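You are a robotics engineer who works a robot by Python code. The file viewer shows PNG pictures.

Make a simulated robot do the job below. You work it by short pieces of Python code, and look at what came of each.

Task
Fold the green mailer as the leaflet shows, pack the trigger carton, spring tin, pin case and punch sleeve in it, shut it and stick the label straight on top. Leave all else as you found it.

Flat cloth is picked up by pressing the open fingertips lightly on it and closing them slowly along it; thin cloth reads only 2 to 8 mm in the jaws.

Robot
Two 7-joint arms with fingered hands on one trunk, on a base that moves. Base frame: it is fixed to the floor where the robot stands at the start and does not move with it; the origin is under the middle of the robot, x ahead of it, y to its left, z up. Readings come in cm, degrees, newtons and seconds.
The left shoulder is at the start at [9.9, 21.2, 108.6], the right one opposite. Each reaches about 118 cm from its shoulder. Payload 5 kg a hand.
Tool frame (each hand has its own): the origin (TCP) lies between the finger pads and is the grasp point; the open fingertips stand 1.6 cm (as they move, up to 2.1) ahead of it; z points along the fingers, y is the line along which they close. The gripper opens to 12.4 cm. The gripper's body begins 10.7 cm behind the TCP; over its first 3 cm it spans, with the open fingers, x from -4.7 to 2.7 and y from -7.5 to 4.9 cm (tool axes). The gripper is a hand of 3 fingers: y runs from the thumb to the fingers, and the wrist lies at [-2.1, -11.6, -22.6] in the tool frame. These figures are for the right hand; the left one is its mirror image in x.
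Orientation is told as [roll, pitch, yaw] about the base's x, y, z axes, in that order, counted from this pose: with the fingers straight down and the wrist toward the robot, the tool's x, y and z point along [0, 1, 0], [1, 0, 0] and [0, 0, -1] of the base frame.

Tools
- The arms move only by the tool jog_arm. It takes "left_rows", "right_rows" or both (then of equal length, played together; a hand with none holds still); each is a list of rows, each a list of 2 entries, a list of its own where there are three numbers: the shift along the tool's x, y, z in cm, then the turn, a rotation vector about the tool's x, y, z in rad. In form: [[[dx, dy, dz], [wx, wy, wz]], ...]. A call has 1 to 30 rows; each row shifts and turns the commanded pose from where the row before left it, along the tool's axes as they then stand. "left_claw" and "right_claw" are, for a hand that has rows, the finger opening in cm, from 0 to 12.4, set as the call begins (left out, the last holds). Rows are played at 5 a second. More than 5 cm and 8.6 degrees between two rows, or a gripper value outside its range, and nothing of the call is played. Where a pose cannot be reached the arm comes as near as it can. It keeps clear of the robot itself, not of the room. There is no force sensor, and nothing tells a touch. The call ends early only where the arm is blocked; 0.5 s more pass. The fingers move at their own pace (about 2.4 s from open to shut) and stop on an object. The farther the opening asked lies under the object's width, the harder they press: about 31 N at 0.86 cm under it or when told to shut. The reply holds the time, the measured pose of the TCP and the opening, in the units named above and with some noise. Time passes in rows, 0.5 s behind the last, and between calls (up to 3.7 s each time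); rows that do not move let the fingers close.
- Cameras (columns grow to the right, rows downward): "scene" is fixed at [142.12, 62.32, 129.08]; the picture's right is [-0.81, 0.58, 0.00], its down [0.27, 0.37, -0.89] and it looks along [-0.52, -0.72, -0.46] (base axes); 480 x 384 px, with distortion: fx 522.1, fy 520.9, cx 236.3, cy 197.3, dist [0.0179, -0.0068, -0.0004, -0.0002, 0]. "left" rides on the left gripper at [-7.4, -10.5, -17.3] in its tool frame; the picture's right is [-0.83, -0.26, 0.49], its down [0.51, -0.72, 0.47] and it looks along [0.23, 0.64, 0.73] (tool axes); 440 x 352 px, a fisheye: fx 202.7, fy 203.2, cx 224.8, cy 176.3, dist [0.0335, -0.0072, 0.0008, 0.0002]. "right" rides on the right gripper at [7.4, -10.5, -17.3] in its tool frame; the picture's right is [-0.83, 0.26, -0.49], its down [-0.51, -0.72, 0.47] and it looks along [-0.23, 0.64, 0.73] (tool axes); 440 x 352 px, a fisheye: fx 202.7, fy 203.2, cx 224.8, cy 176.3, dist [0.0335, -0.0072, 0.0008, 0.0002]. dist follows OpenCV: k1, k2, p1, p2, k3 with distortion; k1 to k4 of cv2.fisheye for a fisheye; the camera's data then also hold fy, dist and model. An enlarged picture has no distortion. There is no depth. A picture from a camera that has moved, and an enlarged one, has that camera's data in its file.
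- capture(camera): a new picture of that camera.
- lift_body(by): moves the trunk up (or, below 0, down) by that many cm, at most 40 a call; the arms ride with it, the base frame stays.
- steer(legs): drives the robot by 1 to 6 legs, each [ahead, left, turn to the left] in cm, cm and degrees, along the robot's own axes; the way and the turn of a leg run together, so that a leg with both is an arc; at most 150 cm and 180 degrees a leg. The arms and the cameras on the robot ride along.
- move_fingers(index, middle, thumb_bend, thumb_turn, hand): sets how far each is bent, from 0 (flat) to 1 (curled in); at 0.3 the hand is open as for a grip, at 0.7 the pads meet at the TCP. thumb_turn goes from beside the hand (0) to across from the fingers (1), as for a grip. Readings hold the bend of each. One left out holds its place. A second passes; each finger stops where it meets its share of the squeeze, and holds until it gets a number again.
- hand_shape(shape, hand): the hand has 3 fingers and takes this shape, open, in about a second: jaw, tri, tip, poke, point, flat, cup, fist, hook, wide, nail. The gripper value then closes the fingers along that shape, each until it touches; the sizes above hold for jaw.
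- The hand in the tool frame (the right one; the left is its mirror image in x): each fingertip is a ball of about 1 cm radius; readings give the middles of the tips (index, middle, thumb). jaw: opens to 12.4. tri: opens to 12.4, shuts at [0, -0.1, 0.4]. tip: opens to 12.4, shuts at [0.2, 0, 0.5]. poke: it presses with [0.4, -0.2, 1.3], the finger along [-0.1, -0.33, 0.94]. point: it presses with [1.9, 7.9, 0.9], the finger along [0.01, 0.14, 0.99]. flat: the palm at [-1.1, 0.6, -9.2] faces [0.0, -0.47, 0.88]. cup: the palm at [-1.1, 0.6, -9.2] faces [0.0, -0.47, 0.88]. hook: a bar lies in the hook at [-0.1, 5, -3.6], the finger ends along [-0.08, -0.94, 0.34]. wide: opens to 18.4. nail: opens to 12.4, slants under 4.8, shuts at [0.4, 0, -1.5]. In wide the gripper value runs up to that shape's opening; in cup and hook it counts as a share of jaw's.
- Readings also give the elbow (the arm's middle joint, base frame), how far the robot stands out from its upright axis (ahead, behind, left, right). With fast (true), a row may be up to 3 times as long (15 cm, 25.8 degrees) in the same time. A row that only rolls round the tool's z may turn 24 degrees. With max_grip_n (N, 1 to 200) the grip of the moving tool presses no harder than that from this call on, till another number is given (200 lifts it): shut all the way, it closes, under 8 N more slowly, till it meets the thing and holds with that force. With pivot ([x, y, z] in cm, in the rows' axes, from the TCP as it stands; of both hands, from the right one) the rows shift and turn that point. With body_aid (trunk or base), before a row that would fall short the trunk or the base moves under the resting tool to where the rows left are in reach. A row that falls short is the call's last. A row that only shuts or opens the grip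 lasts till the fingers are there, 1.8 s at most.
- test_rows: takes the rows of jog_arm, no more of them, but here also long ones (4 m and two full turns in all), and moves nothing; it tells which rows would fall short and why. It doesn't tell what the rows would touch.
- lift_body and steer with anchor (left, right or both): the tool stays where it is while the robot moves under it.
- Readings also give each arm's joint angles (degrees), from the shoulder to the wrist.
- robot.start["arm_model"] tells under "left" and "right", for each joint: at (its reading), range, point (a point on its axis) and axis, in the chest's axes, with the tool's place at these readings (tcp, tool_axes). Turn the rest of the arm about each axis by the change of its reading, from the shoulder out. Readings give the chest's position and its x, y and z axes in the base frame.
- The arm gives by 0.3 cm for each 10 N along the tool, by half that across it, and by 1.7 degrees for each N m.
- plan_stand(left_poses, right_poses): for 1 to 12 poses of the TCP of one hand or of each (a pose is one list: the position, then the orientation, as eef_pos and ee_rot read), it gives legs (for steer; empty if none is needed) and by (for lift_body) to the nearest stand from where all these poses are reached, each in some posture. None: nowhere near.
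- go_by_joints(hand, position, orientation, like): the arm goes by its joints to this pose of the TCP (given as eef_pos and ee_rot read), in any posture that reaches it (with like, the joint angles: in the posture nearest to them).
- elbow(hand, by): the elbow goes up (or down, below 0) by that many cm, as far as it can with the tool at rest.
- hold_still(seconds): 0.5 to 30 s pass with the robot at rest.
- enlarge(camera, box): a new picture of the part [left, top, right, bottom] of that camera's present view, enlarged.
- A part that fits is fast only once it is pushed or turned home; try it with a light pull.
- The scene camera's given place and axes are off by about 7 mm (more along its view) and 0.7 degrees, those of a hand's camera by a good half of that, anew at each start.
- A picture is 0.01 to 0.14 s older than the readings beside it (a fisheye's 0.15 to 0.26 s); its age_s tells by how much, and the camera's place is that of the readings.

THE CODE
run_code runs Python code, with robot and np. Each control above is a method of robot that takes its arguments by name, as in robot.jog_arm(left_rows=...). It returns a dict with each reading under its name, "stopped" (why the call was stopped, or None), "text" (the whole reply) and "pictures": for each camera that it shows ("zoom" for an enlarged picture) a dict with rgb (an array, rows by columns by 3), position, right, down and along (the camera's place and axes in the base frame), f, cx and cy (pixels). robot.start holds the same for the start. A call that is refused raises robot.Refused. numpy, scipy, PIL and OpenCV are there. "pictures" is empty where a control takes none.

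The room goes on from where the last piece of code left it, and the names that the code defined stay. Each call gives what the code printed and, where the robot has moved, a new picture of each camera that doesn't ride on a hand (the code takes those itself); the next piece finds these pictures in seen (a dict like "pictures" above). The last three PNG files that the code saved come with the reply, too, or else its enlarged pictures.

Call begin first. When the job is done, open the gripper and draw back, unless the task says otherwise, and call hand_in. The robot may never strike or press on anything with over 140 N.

Request:
begin()

```text
The code runs in /workdir/runs/start0.
time_s: 0.0
left_eef_pos: [68.51, -10.24, 101.25]
left_ee_rot: [0.0, 0.0, 0.0]
left_gripper_width: 12.36
left_shape: jaw
left_bend: [0.3, 0.3, 0.3, 0.97]
left_fingertips: [[-0.93, 7.1, 0.39], [1.64, 7.15, 0.5], [-0.01, -7.13, 0.22]]
left_joint angles: [116.5, 15.2, -60.2, 111.9, 49.7, -115.2, 75.1]
left_elbow: [56.7, 30.57, 102.44]
right_eef_pos: [47.5, -60.68, 96.48]
right_ee_rot: [0.1, 0.0, 0.0]
right_gripper_width: 12.36
right_shape: jaw
right_bend: [0.3, 0.3, 0.3, 0.97]
right_fingertips: [[0.95, 7.1, 0.42], [-1.59, 7.18, 0.53], [-0.02, -7.21, 0.21]]
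right_joint angles: [72.2, 131.1, -50.2, 123.0, 116.3, -31.5, -1.6]
right_elbow: [-5.49, -58.92, 133.79]
trunk travel left (down, up): [-27.5, 28.8]
robot x, y, heading: [-0.23, 0.14, 0.3]
stands out: [78.2, 29.7, 38.9, 70.1]
chest position: [8.09, 0.01, 109.79]
chest axes: [[0.8074, 0.0, -0.59], [0.0, 1.0, 0.0], [0.59, 0.0, 0.8074]]
at 0 s; pictures: scene
```

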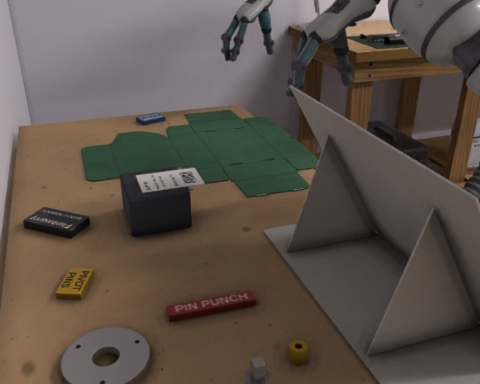

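```python
import numpy as np, json
from PIL import Image
print(robot.start.keys())
print(robot.start['text'])
print(robot.start['arm_model'])
for c in ['left','right']:
    r=robot.capture(camera=c)
    p=r['pictures'][c]
    print({k:v for k,v in p.items() if k!='rgb'})
    Image.fromarray(p['rgb']).resize((880,704),Image.LANCZOS).save(c+'.png')
p=robot.start['pictures']['scene']
print({k:v for k,v in p.items() if k!='rgb'})
Image.fromarray(p['rgb']).resize((1440,1152),Image.LANCZOS).save('scene.png')
```

```text
dict_keys(['stopped', 'text', 'time_s', 'left_eef_pos', 'left_ee_rot', 'left_gripper_width', 'left_shape', 'left_bend', 'left_fingertips', 'left_joint angles', 'left_elbow', 'right_eef_pos', 'right_ee_rot', 'right_gripper_width', 'right_shape', 'right_bend', 'right_fingertips', 'right_joint angles', 'right_elbow', 'trunk travel left (down, up)', 'robot x, y, heading', 'stands out', 'chest position', 'chest axes', 'pictures', 'arm_model'])
time_s: 0.0
left_eef_pos: [68.51, -10.24, 101.25]
left_ee_rot: [0.0, 0.0, 0.0]
left_gripper_width: 12.36
left_shape: jaw
left_bend: [0.3, 0.3, 0.3, 0.97]
left_fingertips: [[-0.93, 7.1, 0.39], [1.64, 7.15, 0.5], [-0.01, -7.13, 0.22]]
left_joint angles: [116.5, 15.2, -60.2, 111.9, 49.7, -115.2, 75.1]
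left_elbow: [56.7, 30.57, 102.44]
right_eef_pos: [47.5, -60.68, 96.48]
right_ee_rot: [0.1, 0.0, 0.0]
right_gripper_width: 12.36
right_shape: jaw
right_bend: [0.3, 0.3, 0.3, 0.97]
right_fingertips: [[0.95, 7.1, 0.42], [-1.59, 7.18, 0.53], [-0.02, -7.21, 0.21]]
right_joint angles: [72.2, 131.1, -50.2, 123.0, 116.3, -31.5, -1.6]
right_elbow: [-5.49, -58.92, 133.79]
trunk travel left (down, up): [-27.5, 28.8]
robot x, y, heading: [-0.23, 0.14, 0.3]
stands out: [78.2, 29.7, 38.9, 70.1]
chest position: [8.09, 0.01, 109.79]
chest axes: [[0.8074, 0.0, -0.59], [0.0, 1.0, 0.0], [0.59, 0.0, 0.8074]]
{'left': {'at': [116.53, 15.21, -60.17, 111.92, 49.74, -115.17, 75.07], 'range': [[-66.0, 170.0], [-23.0, 147.0], [-147.0, 147.0], [2.0, 144.0], [-164.0, 164.0], [-115.0, 115.0], [-172.0, 172.0]], 'point': [[2.0, 12.79, 0.0], [2.0, 21.17, 0.0], [14.39, 24.94, 6.19], [43.23, 30.72, 22.59], [41.29, 18.11, 29.65], [31.1, -8.15, 40.05], [36.36, -8.15, 38.45]], 'axis': [[0.0, -1.0, 0.0], [-0.4467, 0.0, 0.8947], [-0.8633, -0.2624, -0.4311], [0.5043, -0.48, -0.7178], [0.3394, 0.8746, -0.3463], [-0.28, -0.2575, -0.9248], [-0.9571, -0.0001, 0.2898]], 'slides': [False, False, False, False, False, False, False], 'tcp': [53.75, -10.28, 28.67], 'tool_axes': [[0.0, 1.0, 0.0001], [0.8075, 0.0, 0.5899], [0.5899, 0.0001, -0.8075]]}, 'right': {'at': [72.21, 131.14, -50.17, 123.0, 116.29, -31.52, -1.56], 'range': [[-66.0, 170.0], [-23.0, 147.0], [-147.0, 147.0], [2.0, 144.0], [-164.0, 164.0], [-115.0, 115.0], [-172.0, 172.0]], 'point': [[2.0, -12.8, 0.0], [2.0, -21.17, 0.0], [-6.99, -31.98, 2.88], [-25.29, -59.02, 11.17], [-12.05, -62.46, 16.21], [17.0, -62.87, 23.83], [22.26, -62.86, 22.24]], 'axis': [[0.0, -1.0, 0.0], [-0.3056, 0.0, -0.9522], [-0.6264, -0.7531, 0.201], [-0.2246, 0.4214, 0.8786], [0.9672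, -0.0135, 0.2537], [-0.0069, -0.9996, -0.0266], [0.9573, 0.001, -0.2892]], 'slides': [False, False, False, False, False, False, False], 'tcp': [39.66, -60.71, 12.47], 'tool_axes': [[-0.0009, 1.0, 0.0006], [0.8071, 0.0004, 0.5905], [0.5905, 0.001, -0.8071]]}}
{'position': array([ 58.18, -17.71, 118.46]), 'right': array([-0.2615, -0.8294, -0.4937]), 'down': array([-0.721 ,  0.5079, -0.4713]), 'along': array([ 0.6417,  0.2328, -0.7308]), 'f': 202.7, 'cx': 224.8, 'cy': 176.3, 'fy': 203.2, 'dist': array([ 0.0335, -0.0072,  0.0008,  0.0002]), 'model': 'fisheye', 'age_s': 0.219}
{'position': array([ 37.26, -53.38, 113.84]), 'right': array([ 0.2619, -0.8311,  0.4906]), 'down': array([-0.7201, -0.5067, -0.474 ]), 'along': array([ 0.6425, -0.2292, -0.7312]), 'f': 202.7, 'cx': 224.8, 'cy': 176.3, 'fy': 203.2, 'dist': array([ 0.0335, -0.0072,  0.0008,  0.0002]), 'model': 'fisheye', 'age_s': 0.191}
{'position': array([142.12,  62.32, 129.08]), 'right': array([-0.8121,  0.5836,  0.    ]), 'down': array([ 0.2682,  0.3733, -0.8881]), 'along': array([-0.5183, -0.7212, -0.4597]), 'f': 522.1, 'cx': 236.3, 'cy': 197.3, 'fy': 520.9, 'dist': array([ 0.0179, -0.0068, -0.0004, -0.0002,  0.    ]), 'model': 'radial', 'age_s': 0.099}
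at 0 s; pictures: left.png, right.png, scene.png
```

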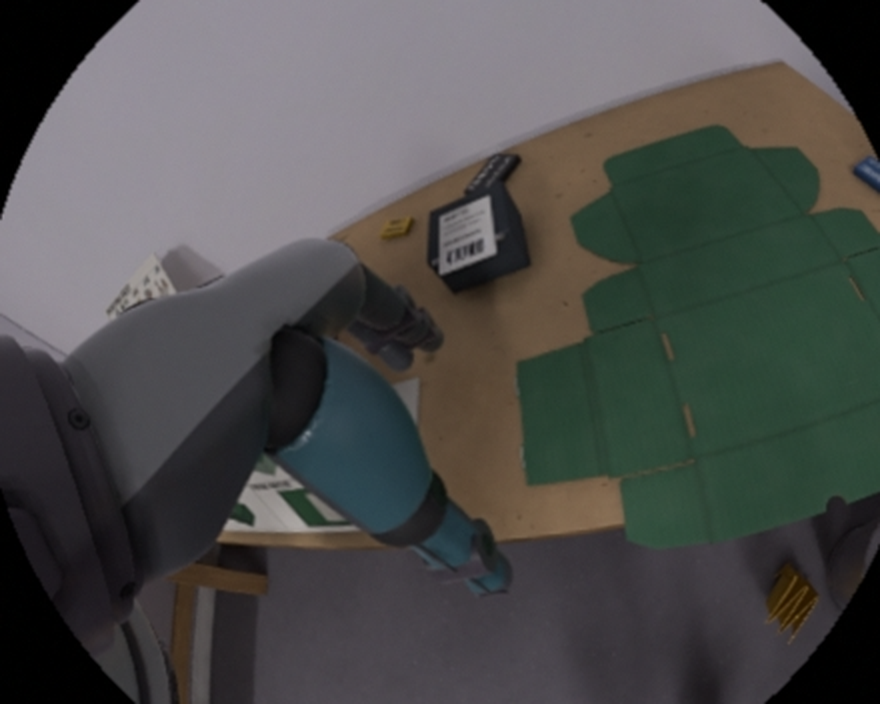

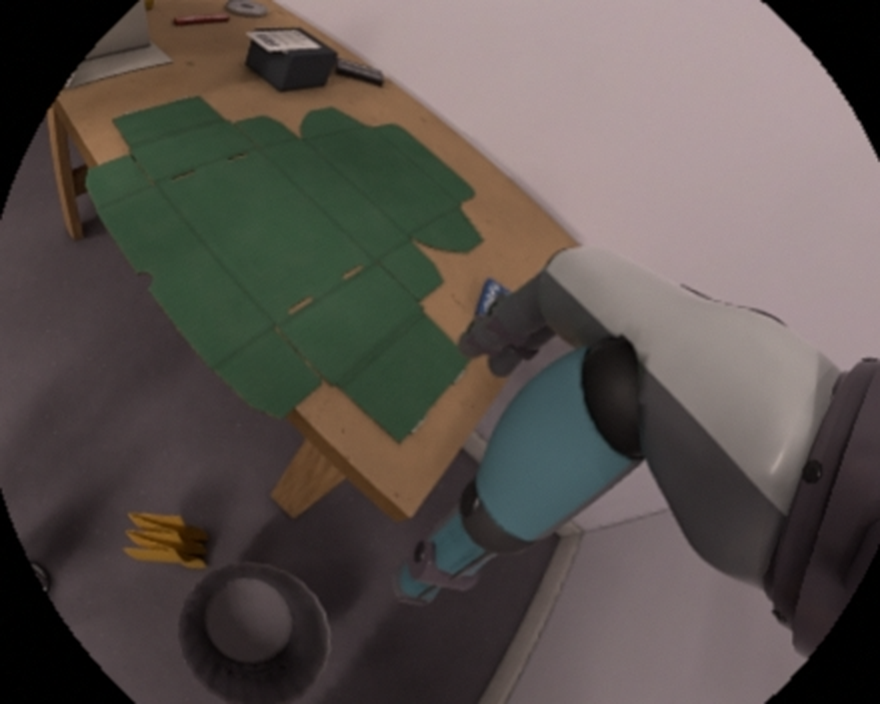

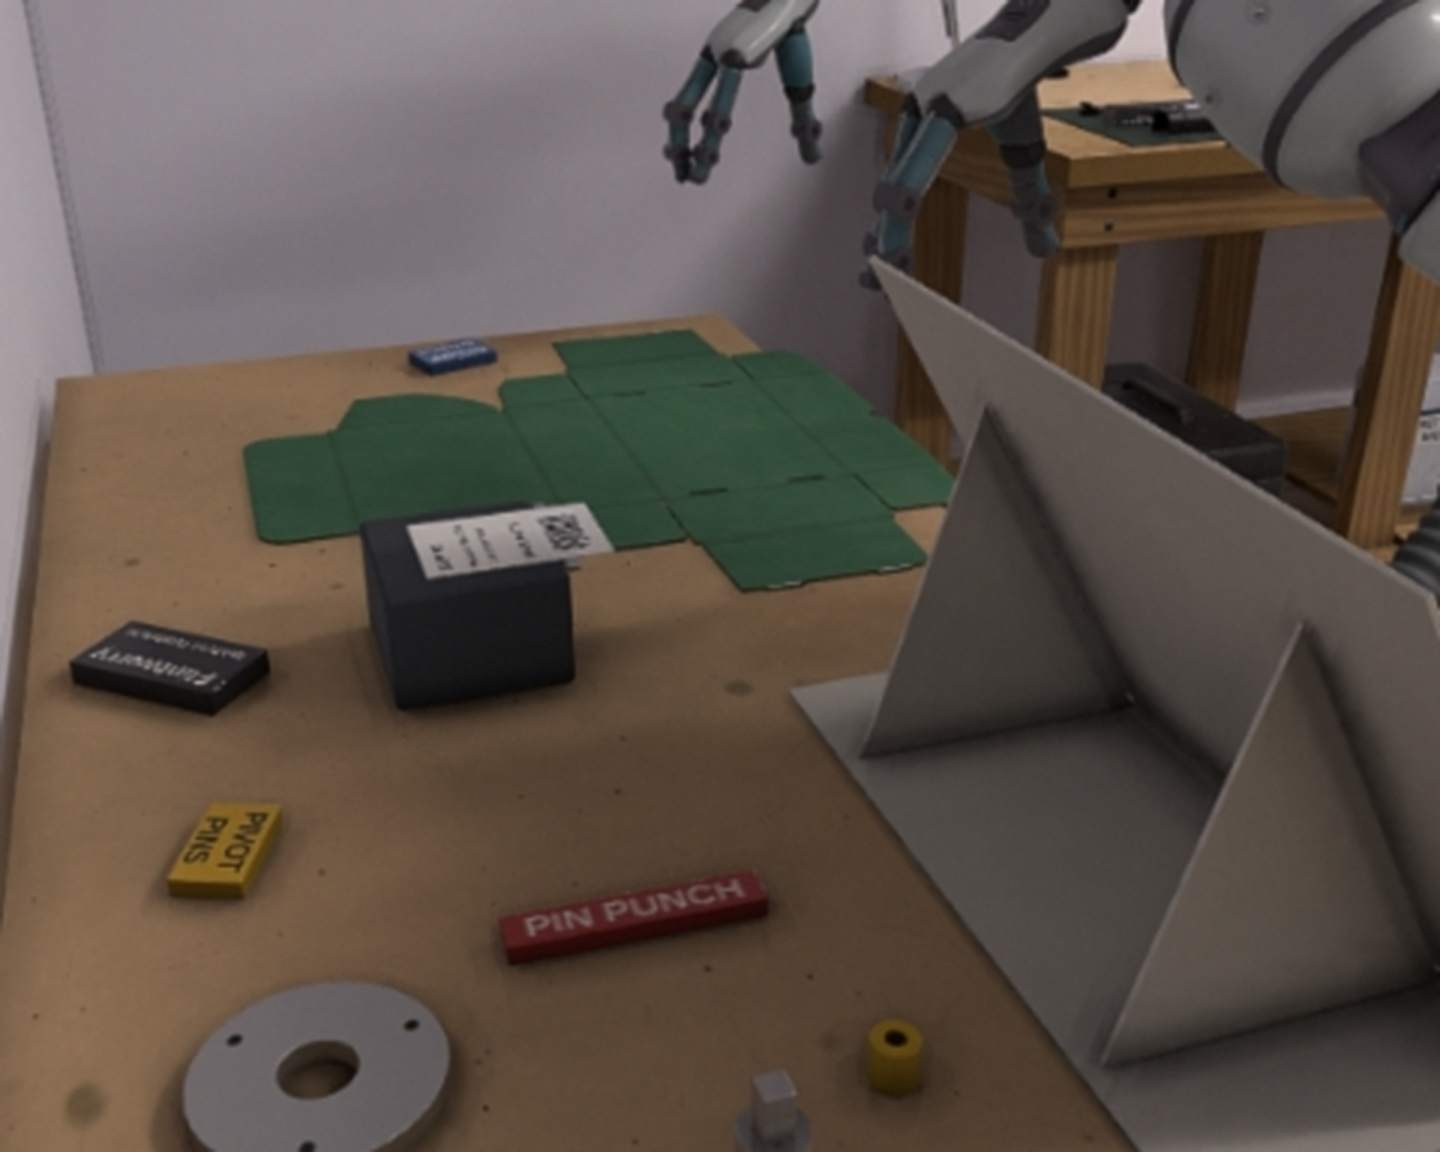

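```python
import cv2
from scipy.spatial.transform import Rotation as Rot
np.set_printoptions(precision=2,suppress=True,linewidth=150)
R0=np.array([[0,1,0],[1,0,0],[0,0,-1.]]).T
def rpy2R(r): return Rot.from_euler('xyz',r,degrees=True).as_matrix()@R0
def R2rpy(R): return Rot.from_matrix(R@R0.T).as_euler('xyz',degrees=True)
def unit(v): v=np.array(v,float); return v/np.linalg.norm(v)
def camR(p): return np.array([p['right'],p['down'],p['along']]).T
def K(p): return np.array([[p['f'],0,p['cx']],[0,p.get('fy',p['f']),p['cy']],[0,0,1.]])
def ray(p,uv):
    uv=np.array(uv,float).reshape(-1,1,2)
    m=p.get('model')
    if m=='fisheye':
        x=(uv[:,0,0]-p['cx'])/p['f']; y=(uv[:,0,1]-p['cy'])/p['fy']
        td=np.hypot(x,y)+1e-12; th=td.copy(); k=p['dist']
        for _ in range(20): th=td/(1+k[0]*th**2+k[1]*th**4+k[2]*th**6+k[3]*th**8)
        d=np.stack([x/td*np.sin(th),y/td*np.sin(th),np.cos(th)],1)
    else:
        dist=np.array(p.get('dist',np.zeros(5)),float) if m=='radial' else np.zeros(5)
        n=cv2.undistortPoints(uv,K(p),dist)[:,0]
        d=np.c_[n,np.ones(len(n))]; d/=np.linalg.norm(d,axis=1)[:,None]
    return (d@camR(p).T).squeeze()
def proj(p,X):
    X=np.array(X,float).reshape(-1,3); c=(X-p['position'])@camR(p)
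    m=p.get('model')
    if m=='fisheye':
        r=np.hypot(c[:,0],c[:,1])+1e-12; th=np.arctan2(r,c[:,2]); k=p['dist']
        td=th*(1+k[0]*th**2+k[1]*th**4+k[2]*th**6+k[3]*th**8)
        uv=np.stack([p['cx']+p['f']*td*c[:,0]/r,p['cy']+p['fy']*td*c[:,1]/r],1)
    else:
        x=c[:,0]/c[:,2]; y=c[:,1]/c[:,2]
        if m=='radial':
            k=p['dist']; r2=x*x+y*y; s=1+k[0]*r2+k[1]*r2**2+k[4]*r2**3
            x,y=x*s+2*k[2]*x*y+k[3]*(r2+2*x*x), y*s+k[2]*(r2+2*y*y)+2*k[3]*x*y
        uv=np.stack([p['cx']+p['f']*x,p['cy']+p.get('fy',p['f'])*y],1)
        uv[c[:,2]<=0]=-1e4
    return uv.squeeze()
def hit(p,uv,z):
    d=np.atleast_2d(ray(p,uv)); t=(z-p['position'][2])/d[:,2]
    return (p['position']+d*t[:,None]).squeeze()
def tri(obs):
    A=np.zeros((3,3)); b=np.zeros(3)
    for p,uv in obs:
        d=ray(p,uv); M=np.eye(3)-np.outer(d,d); A+=M; b+=M@p['position']
    X=np.linalg.solve(A,b)
    return X,[round(float(np.linalg.norm(np.cross(X-p['position'],ray(p,uv)))),2) for p,uv in obs]
def cap(c): return robot.capture(camera=c)['pictures'][c]
def save(p,name,s=2):
    a=p['rgb'] if isinstance(p,dict) else p
    Image.fromarray(a).resize((int(a.shape[1]*s),int(a.shape[0]*s)),Image.LANCZOS).save(name+'.png')
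L0=cap('left');Rr0=cap('right');S0=cap('scene')
def up(u,v,s): return ((u+.5)/s-.5,(v+.5)/s-.5)
# slots
print(tri([(L0,up(668,347,2)),(Rr0,up(238,157,2)),(S0,up(708,492,3))]))
print(tri([(L0,up(689,420,2)),(Rr0,up(183,176,2)),(S0,up(806,478,3))]))
print(tri([(L0,up(856,288,2)),(Rr0,up(352,273,2)),(S0,up(630,394,3))]))
print(tri([(Rr0,up(300,306,2)),(S0,up(716,384,3))]))
print(tri([(L0,up(528,484,2)),(Rr0,up(113,121,2)),(S0,up(927,561,3))]))
print(tri([(L0,up(517,362,2)),(Rr0,up(200,97,2)),(S0,up(743,590,3))]))
```

```text
(array([ 77.08, -27.89,  80.08]), [0.16, 0.3, 0.39])
(array([ 69.24, -25.43,  80.14]), [0.22, 0.4, 0.46])
(array([ 70.05, -49.86,  80.01]), [0.16, 0.36, 0.36])
(array([ 62.09, -47.55,  80.12]), [0.34, 0.34])
(array([71.48, -8.86, 80.13]), [0.36, 0.51, 0.56])
(array([ 85.02, -13.  ,  80.16]), [0.28, 0.38, 0.27])
at 0 s; pictures: none, as the robot has not moved
```

```python
def ortho(p,z=80,xr=(40,130),yr=(-90,60),s=8,grid=10):
    # image: up = +x, left = +y
    xs=np.arange(xr[1],xr[0],-1/s); ys=np.arange(yr[1],yr[0],-1/s)
    Y,X=np.meshgrid(ys,xs)
    P=np.stack([X.ravel(),Y.ravel(),np.full(X.size,z)],1)
    uv=proj(p,P).reshape(X.shape+(2,)).astype(np.float32)
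    im=cv2.remap(p['rgb'],uv[...,0],uv[...,1],cv2.INTER_CUBIC)
    if grid:
        for x in range(int(np.ceil(xr[0]/grid))*grid,int(xr[1])+1,grid):
            r=int(round((xr[1]-x)*s)); 
            cv2.putText(im,str(x),(2,r-2),0,0.45,(255,255,0),1)
            for y in range(int(np.ceil(yr[0]/grid))*grid,int(yr[1])+1,grid):
                c=int(round((yr[1]-y)*s)); cv2.drawMarker(im,(c,r),(255,255,0),cv2.MARKER_CROSS,7,1)
        for y in range(int(np.ceil(yr[0]/grid))*grid,int(yr[1])+1,grid):
            c=int(round((yr[1]-y)*s)); cv2.putText(im,str(y),(c+2,12),0,0.45,(255,255,0),1)
    return im
for n,p in [('oL',L0),('oR',Rr0),('oS',S0)]: save(ortho(p,xr=(35,135)),n,1)
```

```text
at 0 s; pictures: oL.png, oR.png, oS.png
```

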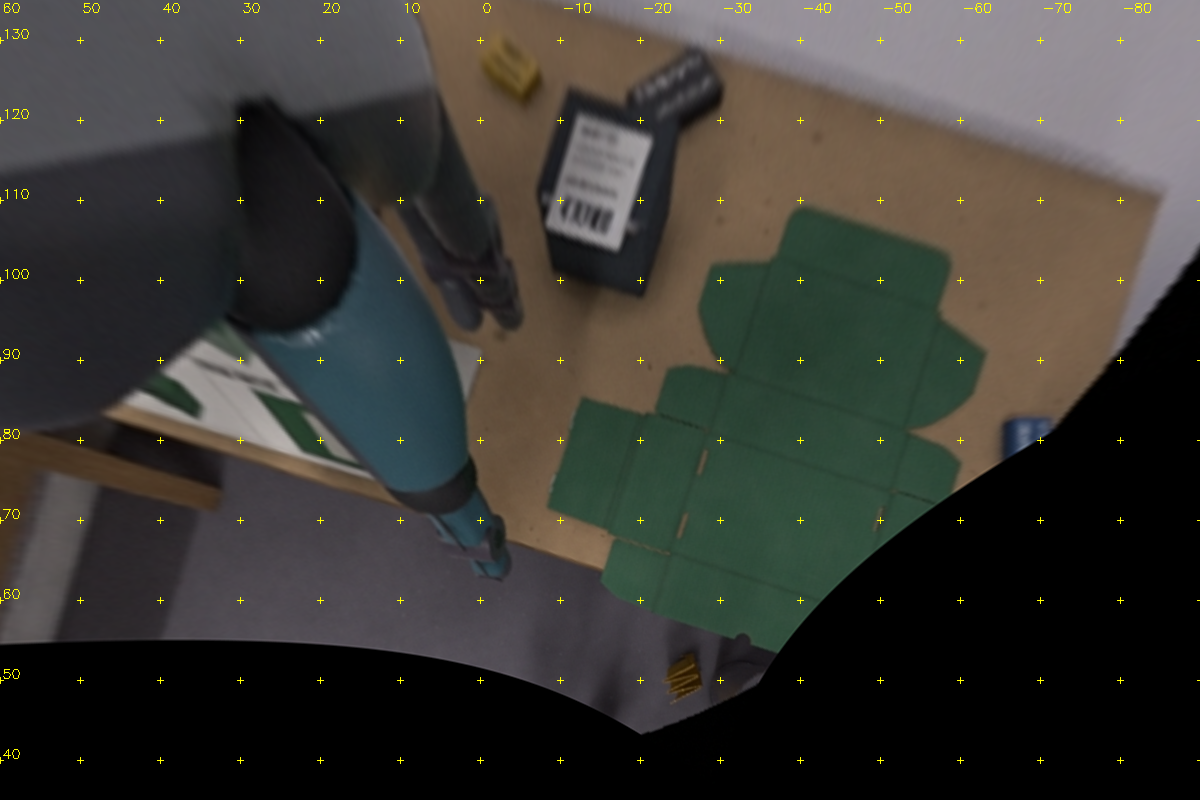

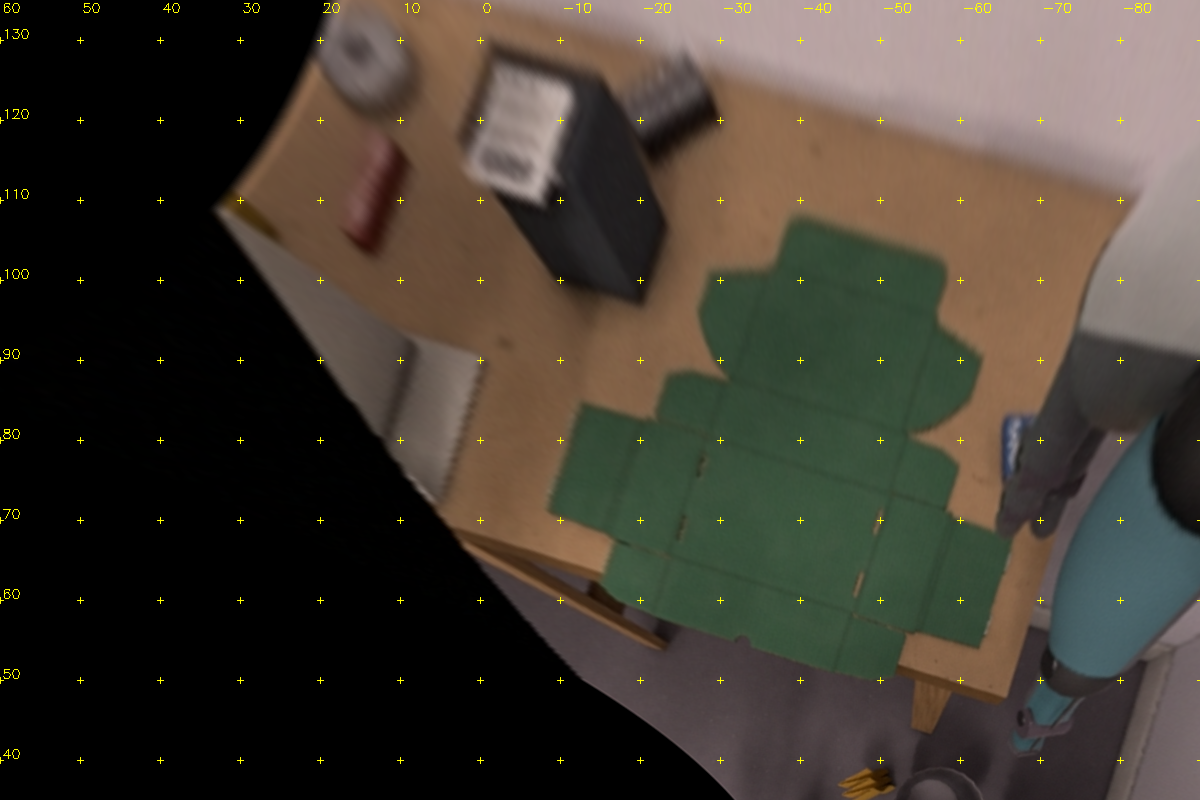

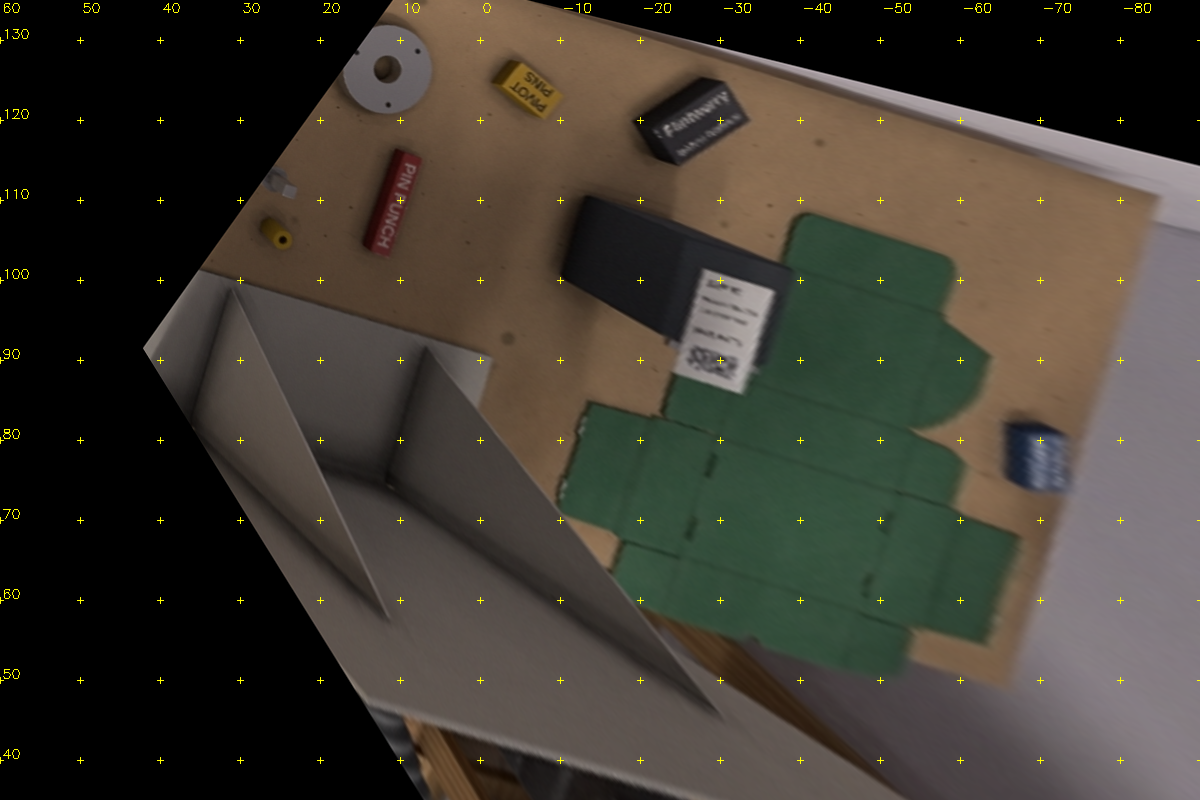

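```python
print('yellow',tri([(L0,up(792,600,2)),(Rr0,up(168,540,2))]))
print('bin floor',hit(Rr0,up(248,618,2),0), 'leg',hit(Rr0,up(295,505,2),0),'wall',hit(Rr0,up(520,660,2),0),hit(Rr0,up(570,535,2),0))
ST={'r':robot.start}
CMD={}
def note(r):
    ST['r']=r
    if r.get('stopped'): print('STOPPED:',r['stopped'])
    return r
def meas(h):
    r=ST['r']; return np.array(r[h+'_eef_pos'],float),rpy2R(r[h+'_ee_rot'])
def sync(h=None):
    for k in ([h] if h else ['left','right']): CMD[k]=meas(k)
sync()
def mkrows(start,wps,step=4.5,ang=8.0,n=None):
    # wps: list of (p,R); returns rows and poses
    p0,Ra=start; rows=[]
    for i,(p1,Rb) in enumerate(wps):
        p1=np.array(p1,float)
        rv=Rot.from_matrix(Ra.T@Rb).as_rotvec()
        m=n[i] if n is not None else max(1,int(np.ceil(max(np.linalg.norm(p1-p0)/step,np.degrees(np.linalg.norm(rv))/ang)-1e-9)))
        Rc=Ra
        for k in range(m):
            rows.append([(Rc.T@((p1-p0)/m)).tolist(),(rv/m).tolist()])
            Rc=Rc@Rot.from_rotvec(rv/m).as_matrix()
        p0,Ra=p1,Rb
    return rows
def applyrows(pose,rows):
    p,R=pose
    for d,w in rows:
        p=p+R@np.array(d); R=R@Rot.from_rotvec(w).as_matrix()
    return p,R
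def status(h):
    r=ST['r']; p,R=meas(h); e=p-CMD[h][0]
    a=np.degrees(Rot.from_matrix(R@CMD[h][1].T).as_rotvec())
    print(h,'pos',p,'rpy',np.array(r[h+'_ee_rot']),'err',e,'aerr',a,'w',r[h+'_gripper_width'],'elbow',np.array(r[h+'_elbow']))
ZERO=[[0,0,0],[0,0,0]]
def go(left=None,right=None,step=4.5,ang=8.0,lc=None,rc=None,quiet=False,**kw):
    W={}
    for h,w in (('left',left),('right',right)):
        if w is None: continue
        if isinstance(w,tuple): w=[w]
        W[h]=[(np.array(p,float),CMD[h][1] if R is None else R) for p,R in w]
    n=None
    if len(W)==2 and len(W['left'])==len(W['right']):
        n=[]
        for i in range(len(W['left'])):
            n.append(max(len(mkrows(CMD[h] if i==0 else W[h][i-1],[W[h][i]],step,ang)) for h in W))
    rows={h:mkrows(CMD[h],W[h],step,ang,n) for h in W}
    N=max(len(v) for v in rows.values())
    for h in rows: rows[h]+= [ZERO]*(N-len(rows[h]))
    for i in range(0,N,30):
        a={h+'_rows':rows[h][i:i+30] for h in rows}
        if i==0:
            if lc is not None: a['left_claw']=lc
            if rc is not None: a['right_claw']=rc
        r=note(robot.jog_arm(**a,**kw))
        for h in rows: CMD[h]=applyrows(CMD[h],rows[h][i:i+30])
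        if r.get('stopped'):
            print(r['text']); 
            for h in rows: status(h); sync(h)
            return False
    if not quiet:
        for h in rows: status(h)
    return True
def test(left=None,right=None):
    a={}
    for h,w in (('left',left),('right',right)):
        if w is None: continue
        if isinstance(w,tuple): w=[w]
        a[h+'_rows']=mkrows(CMD[h],w,n=[1]*len(w))
    r=robot.test_rows(**a); print(r['text']); return r
r=test(left=[((55,15,108),rpy2R([0,0,-10])),((52,50,105),rpy2R([0,0,-16]))])
```

```text
yellow (array([ 36.52, -38.82,  13.91]), [0.31, 0.31])
bin floor [ 27.86 -63.12   0.  ] leg [ 61.19 -62.27   0.  ] wall [  40.33 -146.84    0.  ] [  90.17 -159.11    0.  ]
every row is in reach
left fingertips at the last pose, as now bent (base frame): [[58.7, 47.1, 104.6], [59.4, 49.5, 104.5], [45.2, 51.9, 104.8]]
at 0 s; pictures: scene
```

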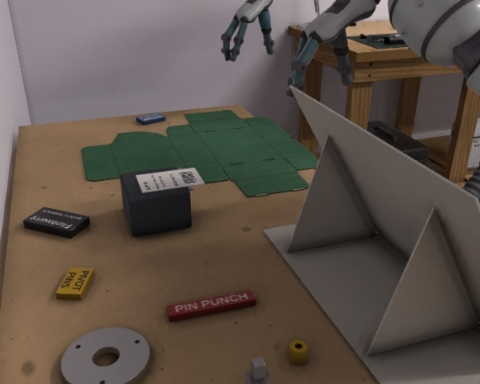

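```python
go(left=[((58,-8,110),rpy2R([0,0,0])),((52,22,110),rpy2R([0,0,0]))])
L1=cap('left'); save(L1,'a')
print(ST['r']['text'])
```

```text
left pos [ 51.91  22.17 110.43] rpy [0. 0. 0.] err [-0.09  0.17  0.43] aerr [0. 0. 0.] w 12.38 elbow [ 29.76  64.21 116.51]
time_s: 3.5
left_eef_pos: [51.91, 22.17, 110.43]
left_ee_rot: [0.0, 0.0, 0.0]
left_gripper_width: 12.38
left_shape: jaw
left_bend: [0.3, 0.3, 0.3, 0.97]
left_fingertips: [[-0.93, 7.1, 0.39], [1.67, 7.16, 0.48], [-0.01, -7.13, 0.22]]
left_joint angles: [143.1, 67.3, -66.2, 139.0, 89.0, -99.1, 70.0]
left_elbow: [29.76, 64.21, 116.51]
right_eef_pos: [47.51, -60.7, 96.46]
right_ee_rot: [0.1, 0.0, 0.0]
right_gripper_width: 12.37
right_shape: jaw
right_bend: [0.3, 0.3, 0.3, 0.97]
right_fingertips: [[0.95, 7.1, 0.42], [-1.59, 7.18, 0.53], [-0.02, -7.21, 0.21]]
right_joint angles: [72.1, 131.0, -50.3, 123.0, 116.1, -31.4, -1.4]
right_elbow: [-5.29, -59.26, 134.21]
left joints allow a turn about the tool's z of: [190.0, -50.0]
trunk travel left (down, up): [-27.5, 28.8]
robot x, y, heading: [-0.23, 0.14, 0.3]
stands out: [61.5, 29.7, 72.1, 70.1]
chest position: [8.27, 0.08, 109.85]
chest axes: [[0.808, 0.0001, -0.5891], [0.0, 1.0, 0.0002], [0.5891, -0.0002, 0.808]]
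at 3 s; pictures: scene, a.png
```

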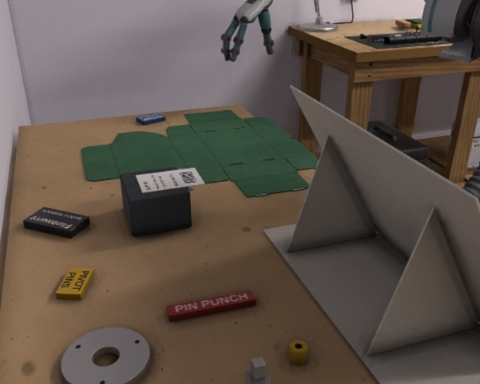

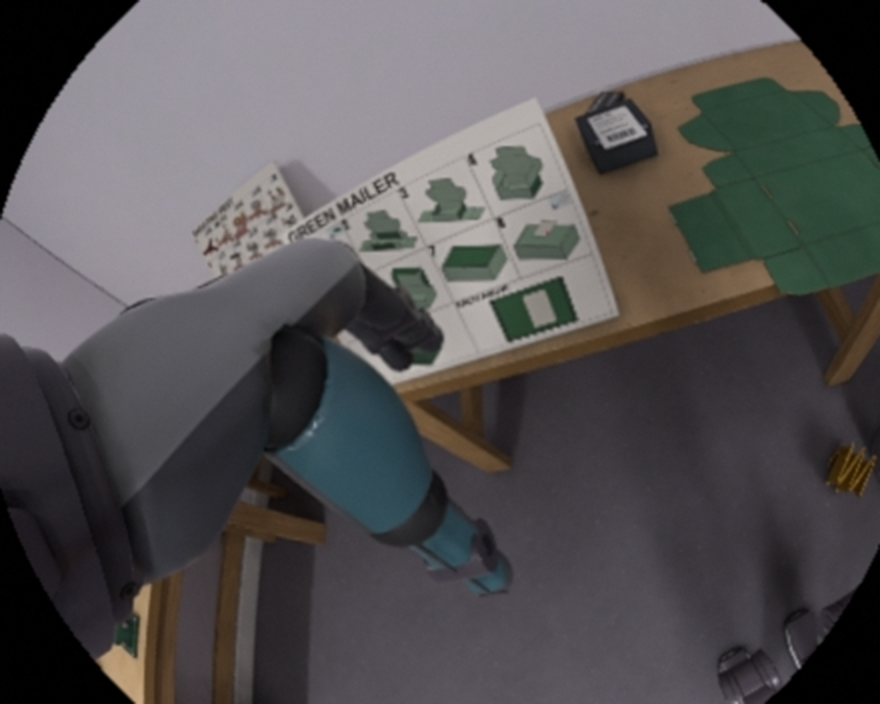

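```python
go(left=[((58,48,105),rpy2R([0,0,0]))])
L1=cap('left'); save(L1,'a')
```

```text
left pos [ 58.05  47.98 104.85] rpy [-0.1  0.1 -0.1] err [ 0.05 -0.02 -0.15] aerr [-0.1  0.1 -0.1] w 12.38 elbow [ 10.5   69.1  110.04]
at 5 s; pictures: scene, a.png
```

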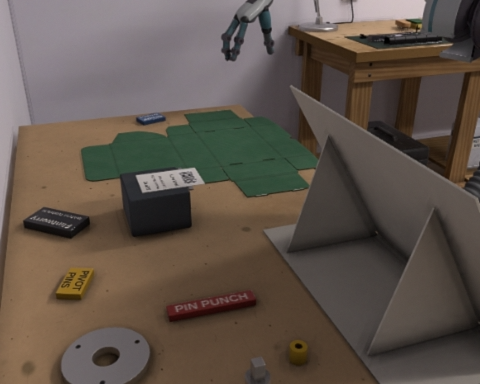

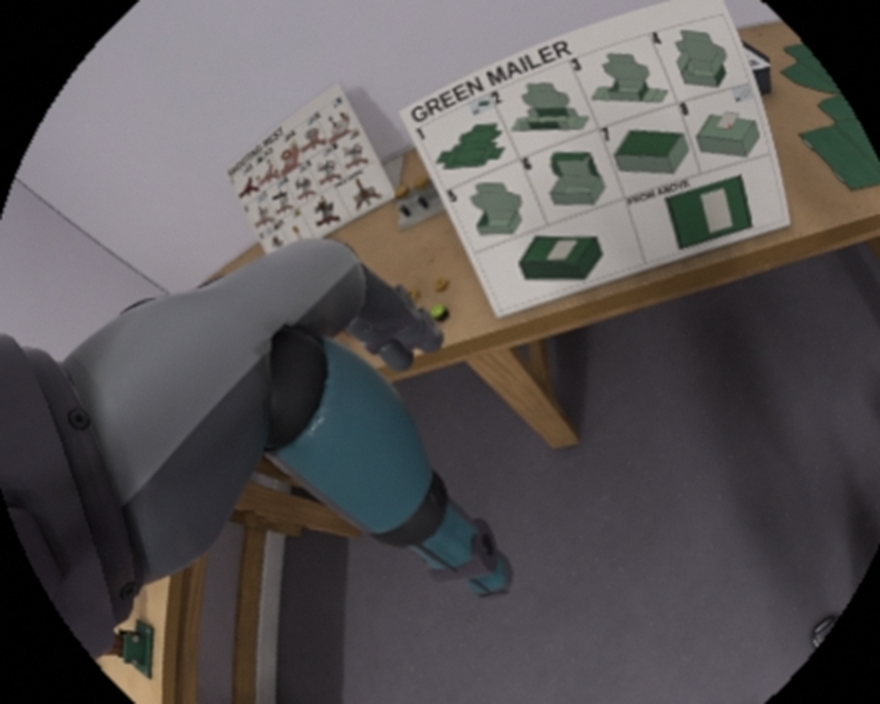

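```python
def zoom(c,box,name=None,s=2):
    p=robot.enlarge(camera=c,box=[int(b) for b in box])['pictures']['zoom']
    if name: save(p,name,s)
    return p
z=zoom('left',[195,0,400,164],'a'); print({k:v for k,v in z.items() if k!='rgb'},z['rgb'].shape)
zoom('left',[205,30,300,106],'b'); zoom('left',[280,5,375,81],'c');
```

```text
{'position': array([ 47.57,  40.64, 122.14]), 'right': array([-0.26, -0.83, -0.49]), 'down': array([-0.72,  0.51, -0.47]), 'along': array([ 0.64,  0.23, -0.73]), 'f': 188.1, 'cx': 36.4, 'cy': 403.2, 'age_s': 0.21} (440, 440, 3)
at 5 s; pictures: a.png, b.png, c.png
```

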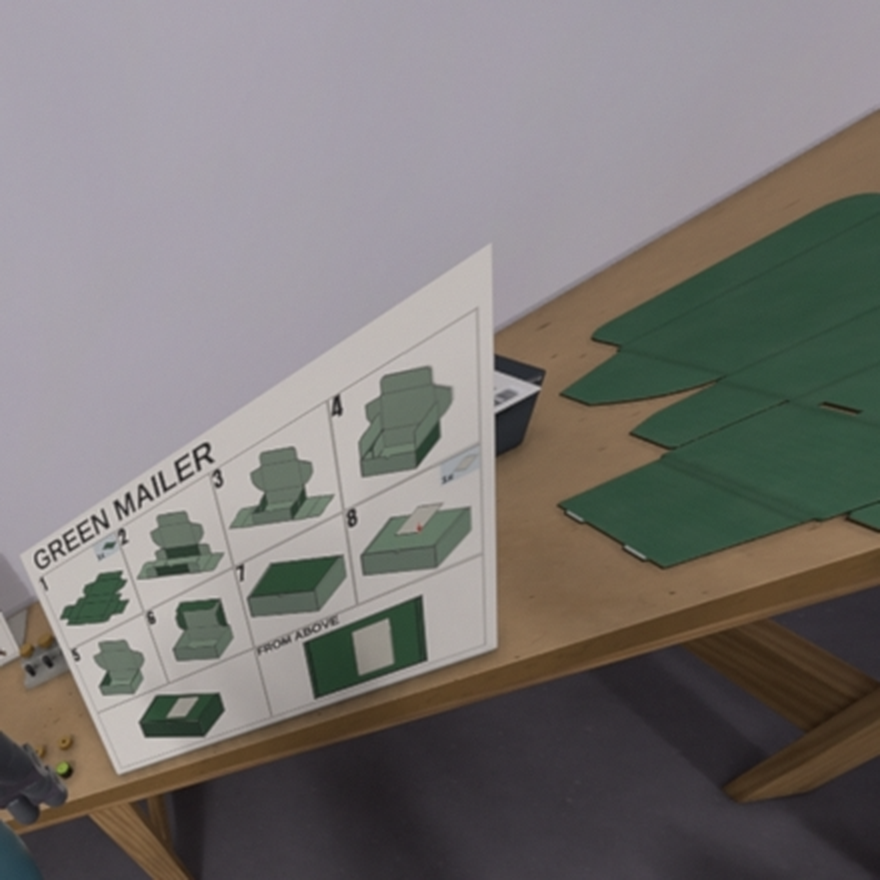

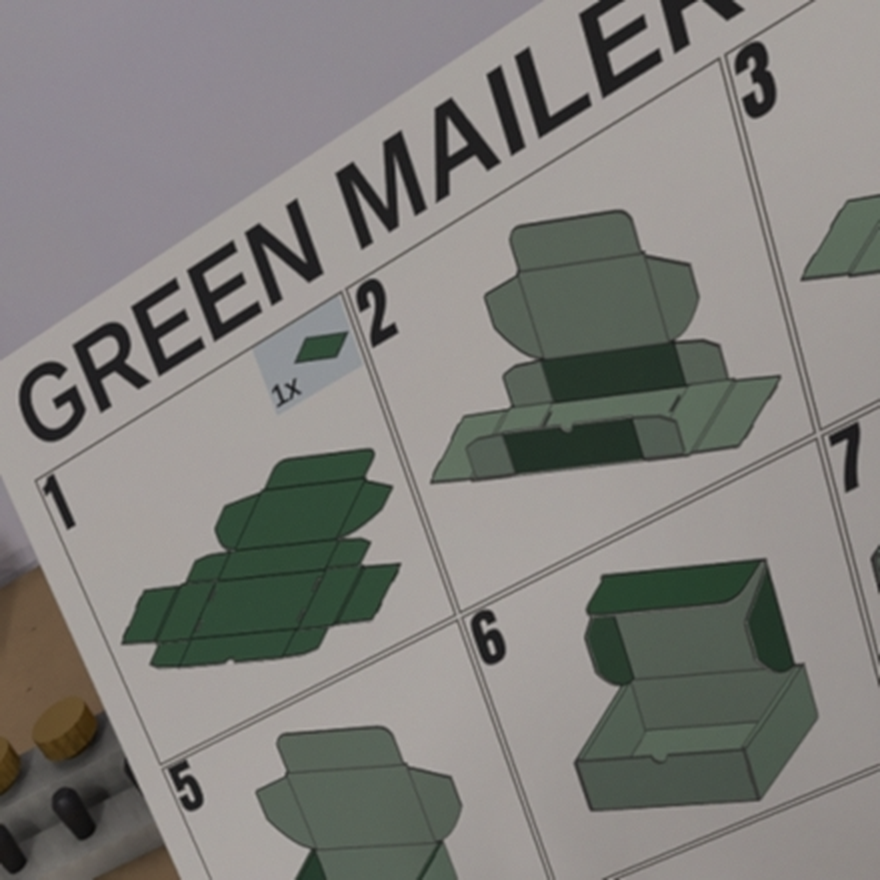

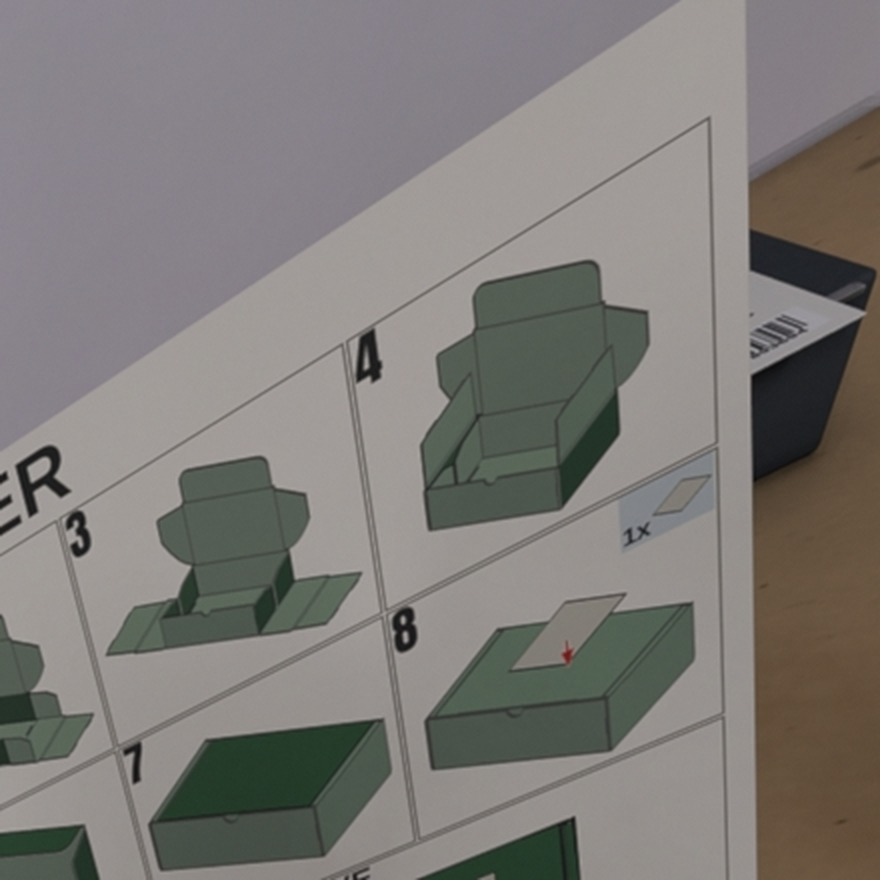

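```python
zoom('left',[222,70,312,150],'a'); zoom('left',[305,70,395,140],'b'); zoom('left',[248,30,340,60],'c');
```

```text
at 5 s; pictures: a.png, b.png, c.png
```

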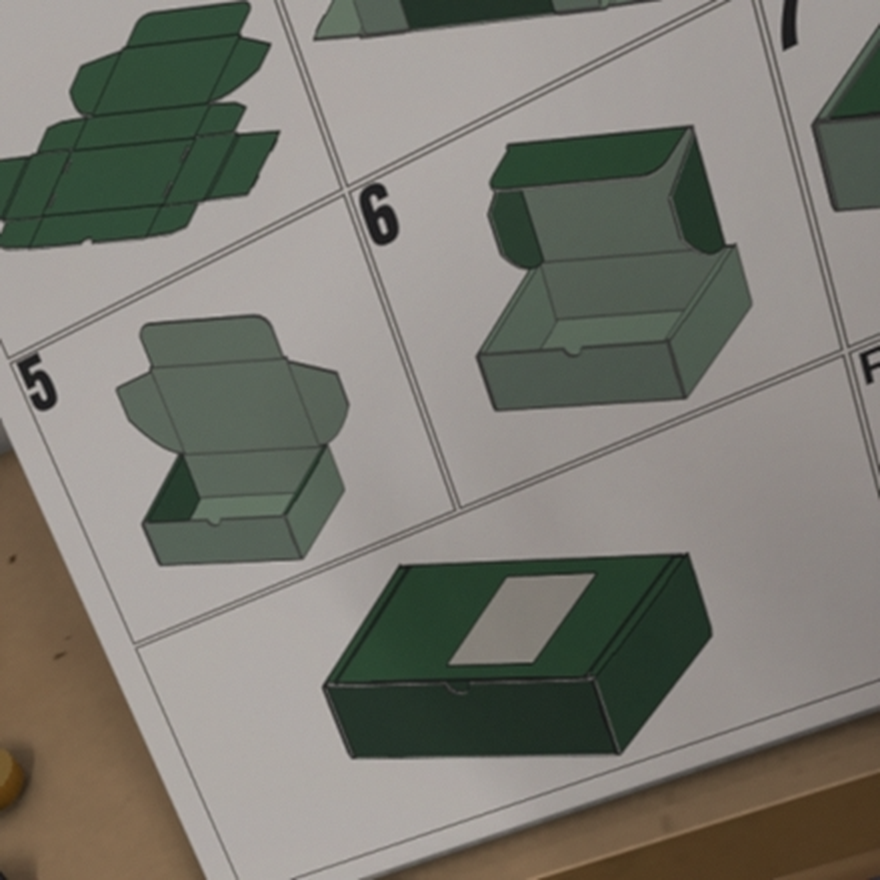

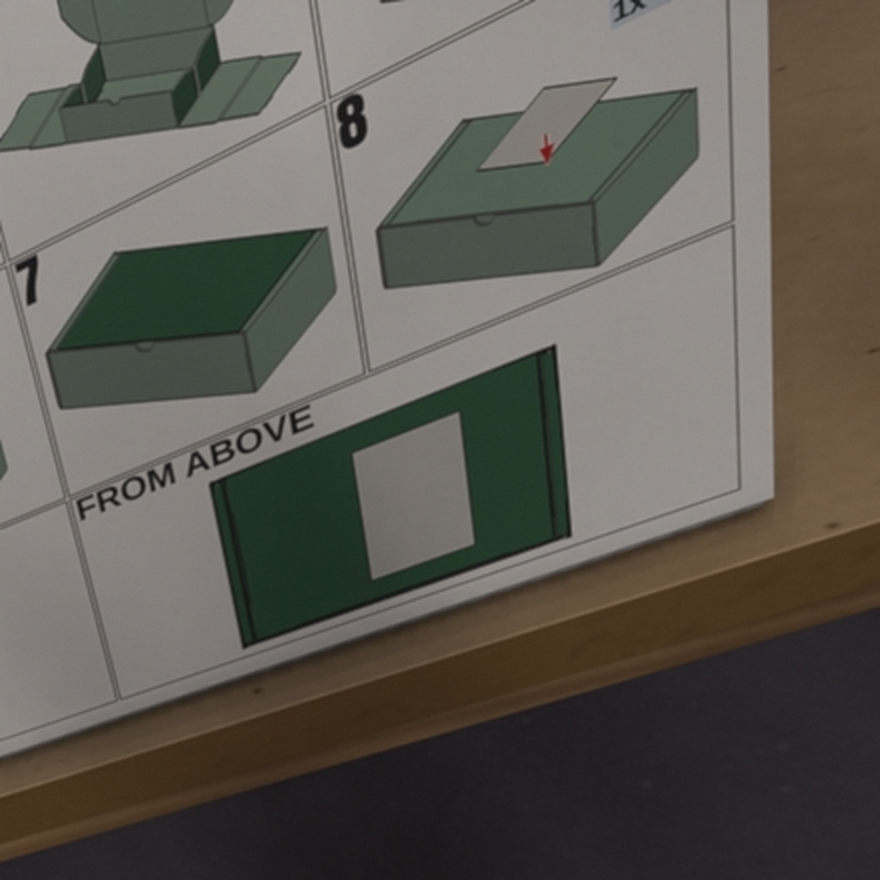

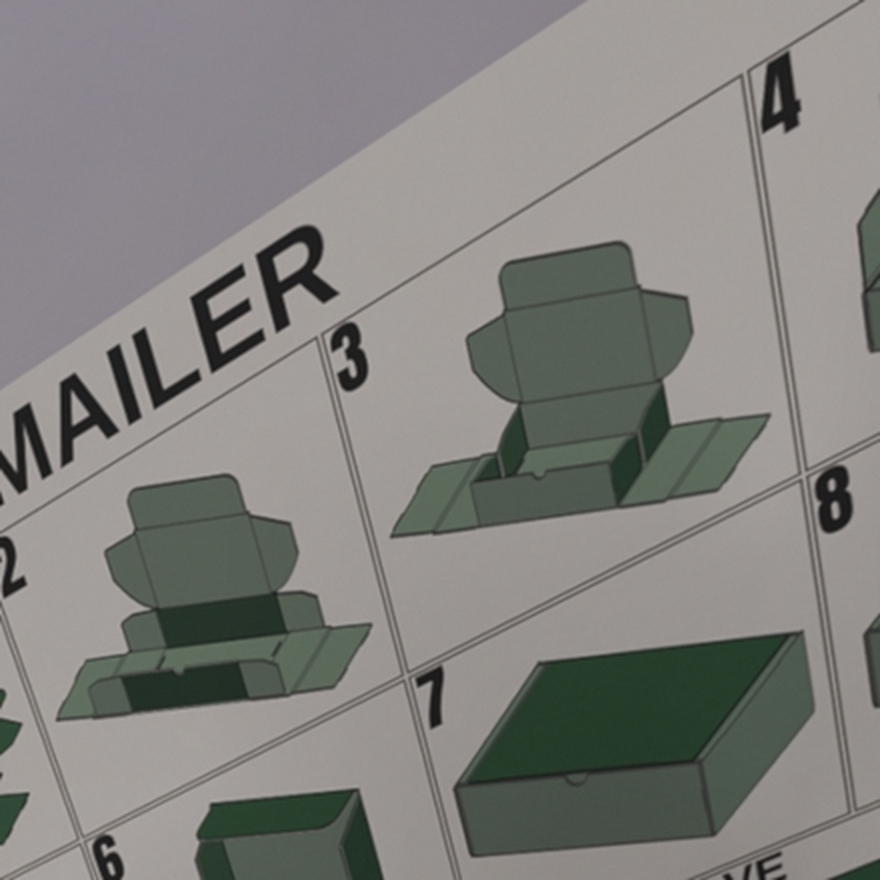

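```python
go(left=[((52,22,110),rpy2R([0,0,0])),((55,-5,108),rpy2R([0,0,-16]))])
L2=cap('left'); save(L2,'a')
print(ST['r']['text'])
zoom('scene',[70,90,330,220],'b');
```

```text
left pos [ 55.19  -4.92 108.06] rpy [ -0.1  -0.2 -16. ] err [0.19 0.08 0.06] aerr [-0.15 -0.16 -0.  ] w 12.38 elbow [ 50.35  43.12 121.7 ]
time_s: 9.3
left_eef_pos: [55.19, -4.92, 108.06]
left_ee_rot: [-0.1, -0.2, -16.0]
left_gripper_width: 12.38
left_shape: jaw
left_bend: [0.3, 0.3, 0.3, 0.97]
left_fingertips: [[-0.93, 7.1, 0.39], [1.67, 7.16, 0.48], [-0.01, -7.13, 0.22]]
left_joint angles: [143.3, 31.8, -74.3, 129.3, 80.1, -94.5, 81.1]
left_elbow: [50.35, 43.12, 121.7]
right_eef_pos: [47.48, -60.66, 96.5]
right_ee_rot: [0.0, 0.0, 0.0]
right_gripper_width: 12.37
right_shape: jaw
right_bend: [0.3, 0.3, 0.3, 0.97]
right_fingertips: [[0.95, 7.1, 0.42], [-1.59, 7.18, 0.53], [-0.02, -7.21, 0.21]]
right_joint angles: [72.4, 131.2, -50.1, 123.0, 116.5, -31.7, -1.6]
right_elbow: [-5.71, -59.21, 133.91]
left joints allow a turn about the tool's z of: [240.0, -100.0]
trunk travel left (down, up): [-27.5, 28.8]
robot x, y, heading: [-0.23, 0.14, 0.3]
stands out: [65.0, 29.7, 51.7, 70.1]
chest position: [8.31, -0.05, 109.77]
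chest axes: [[0.8068, -0.0002, -0.5909], [0.0, 1.0, -0.0003], [0.5909, 0.0002, 0.8068]]
at 9 s; pictures: scene, a.png, b.png
```

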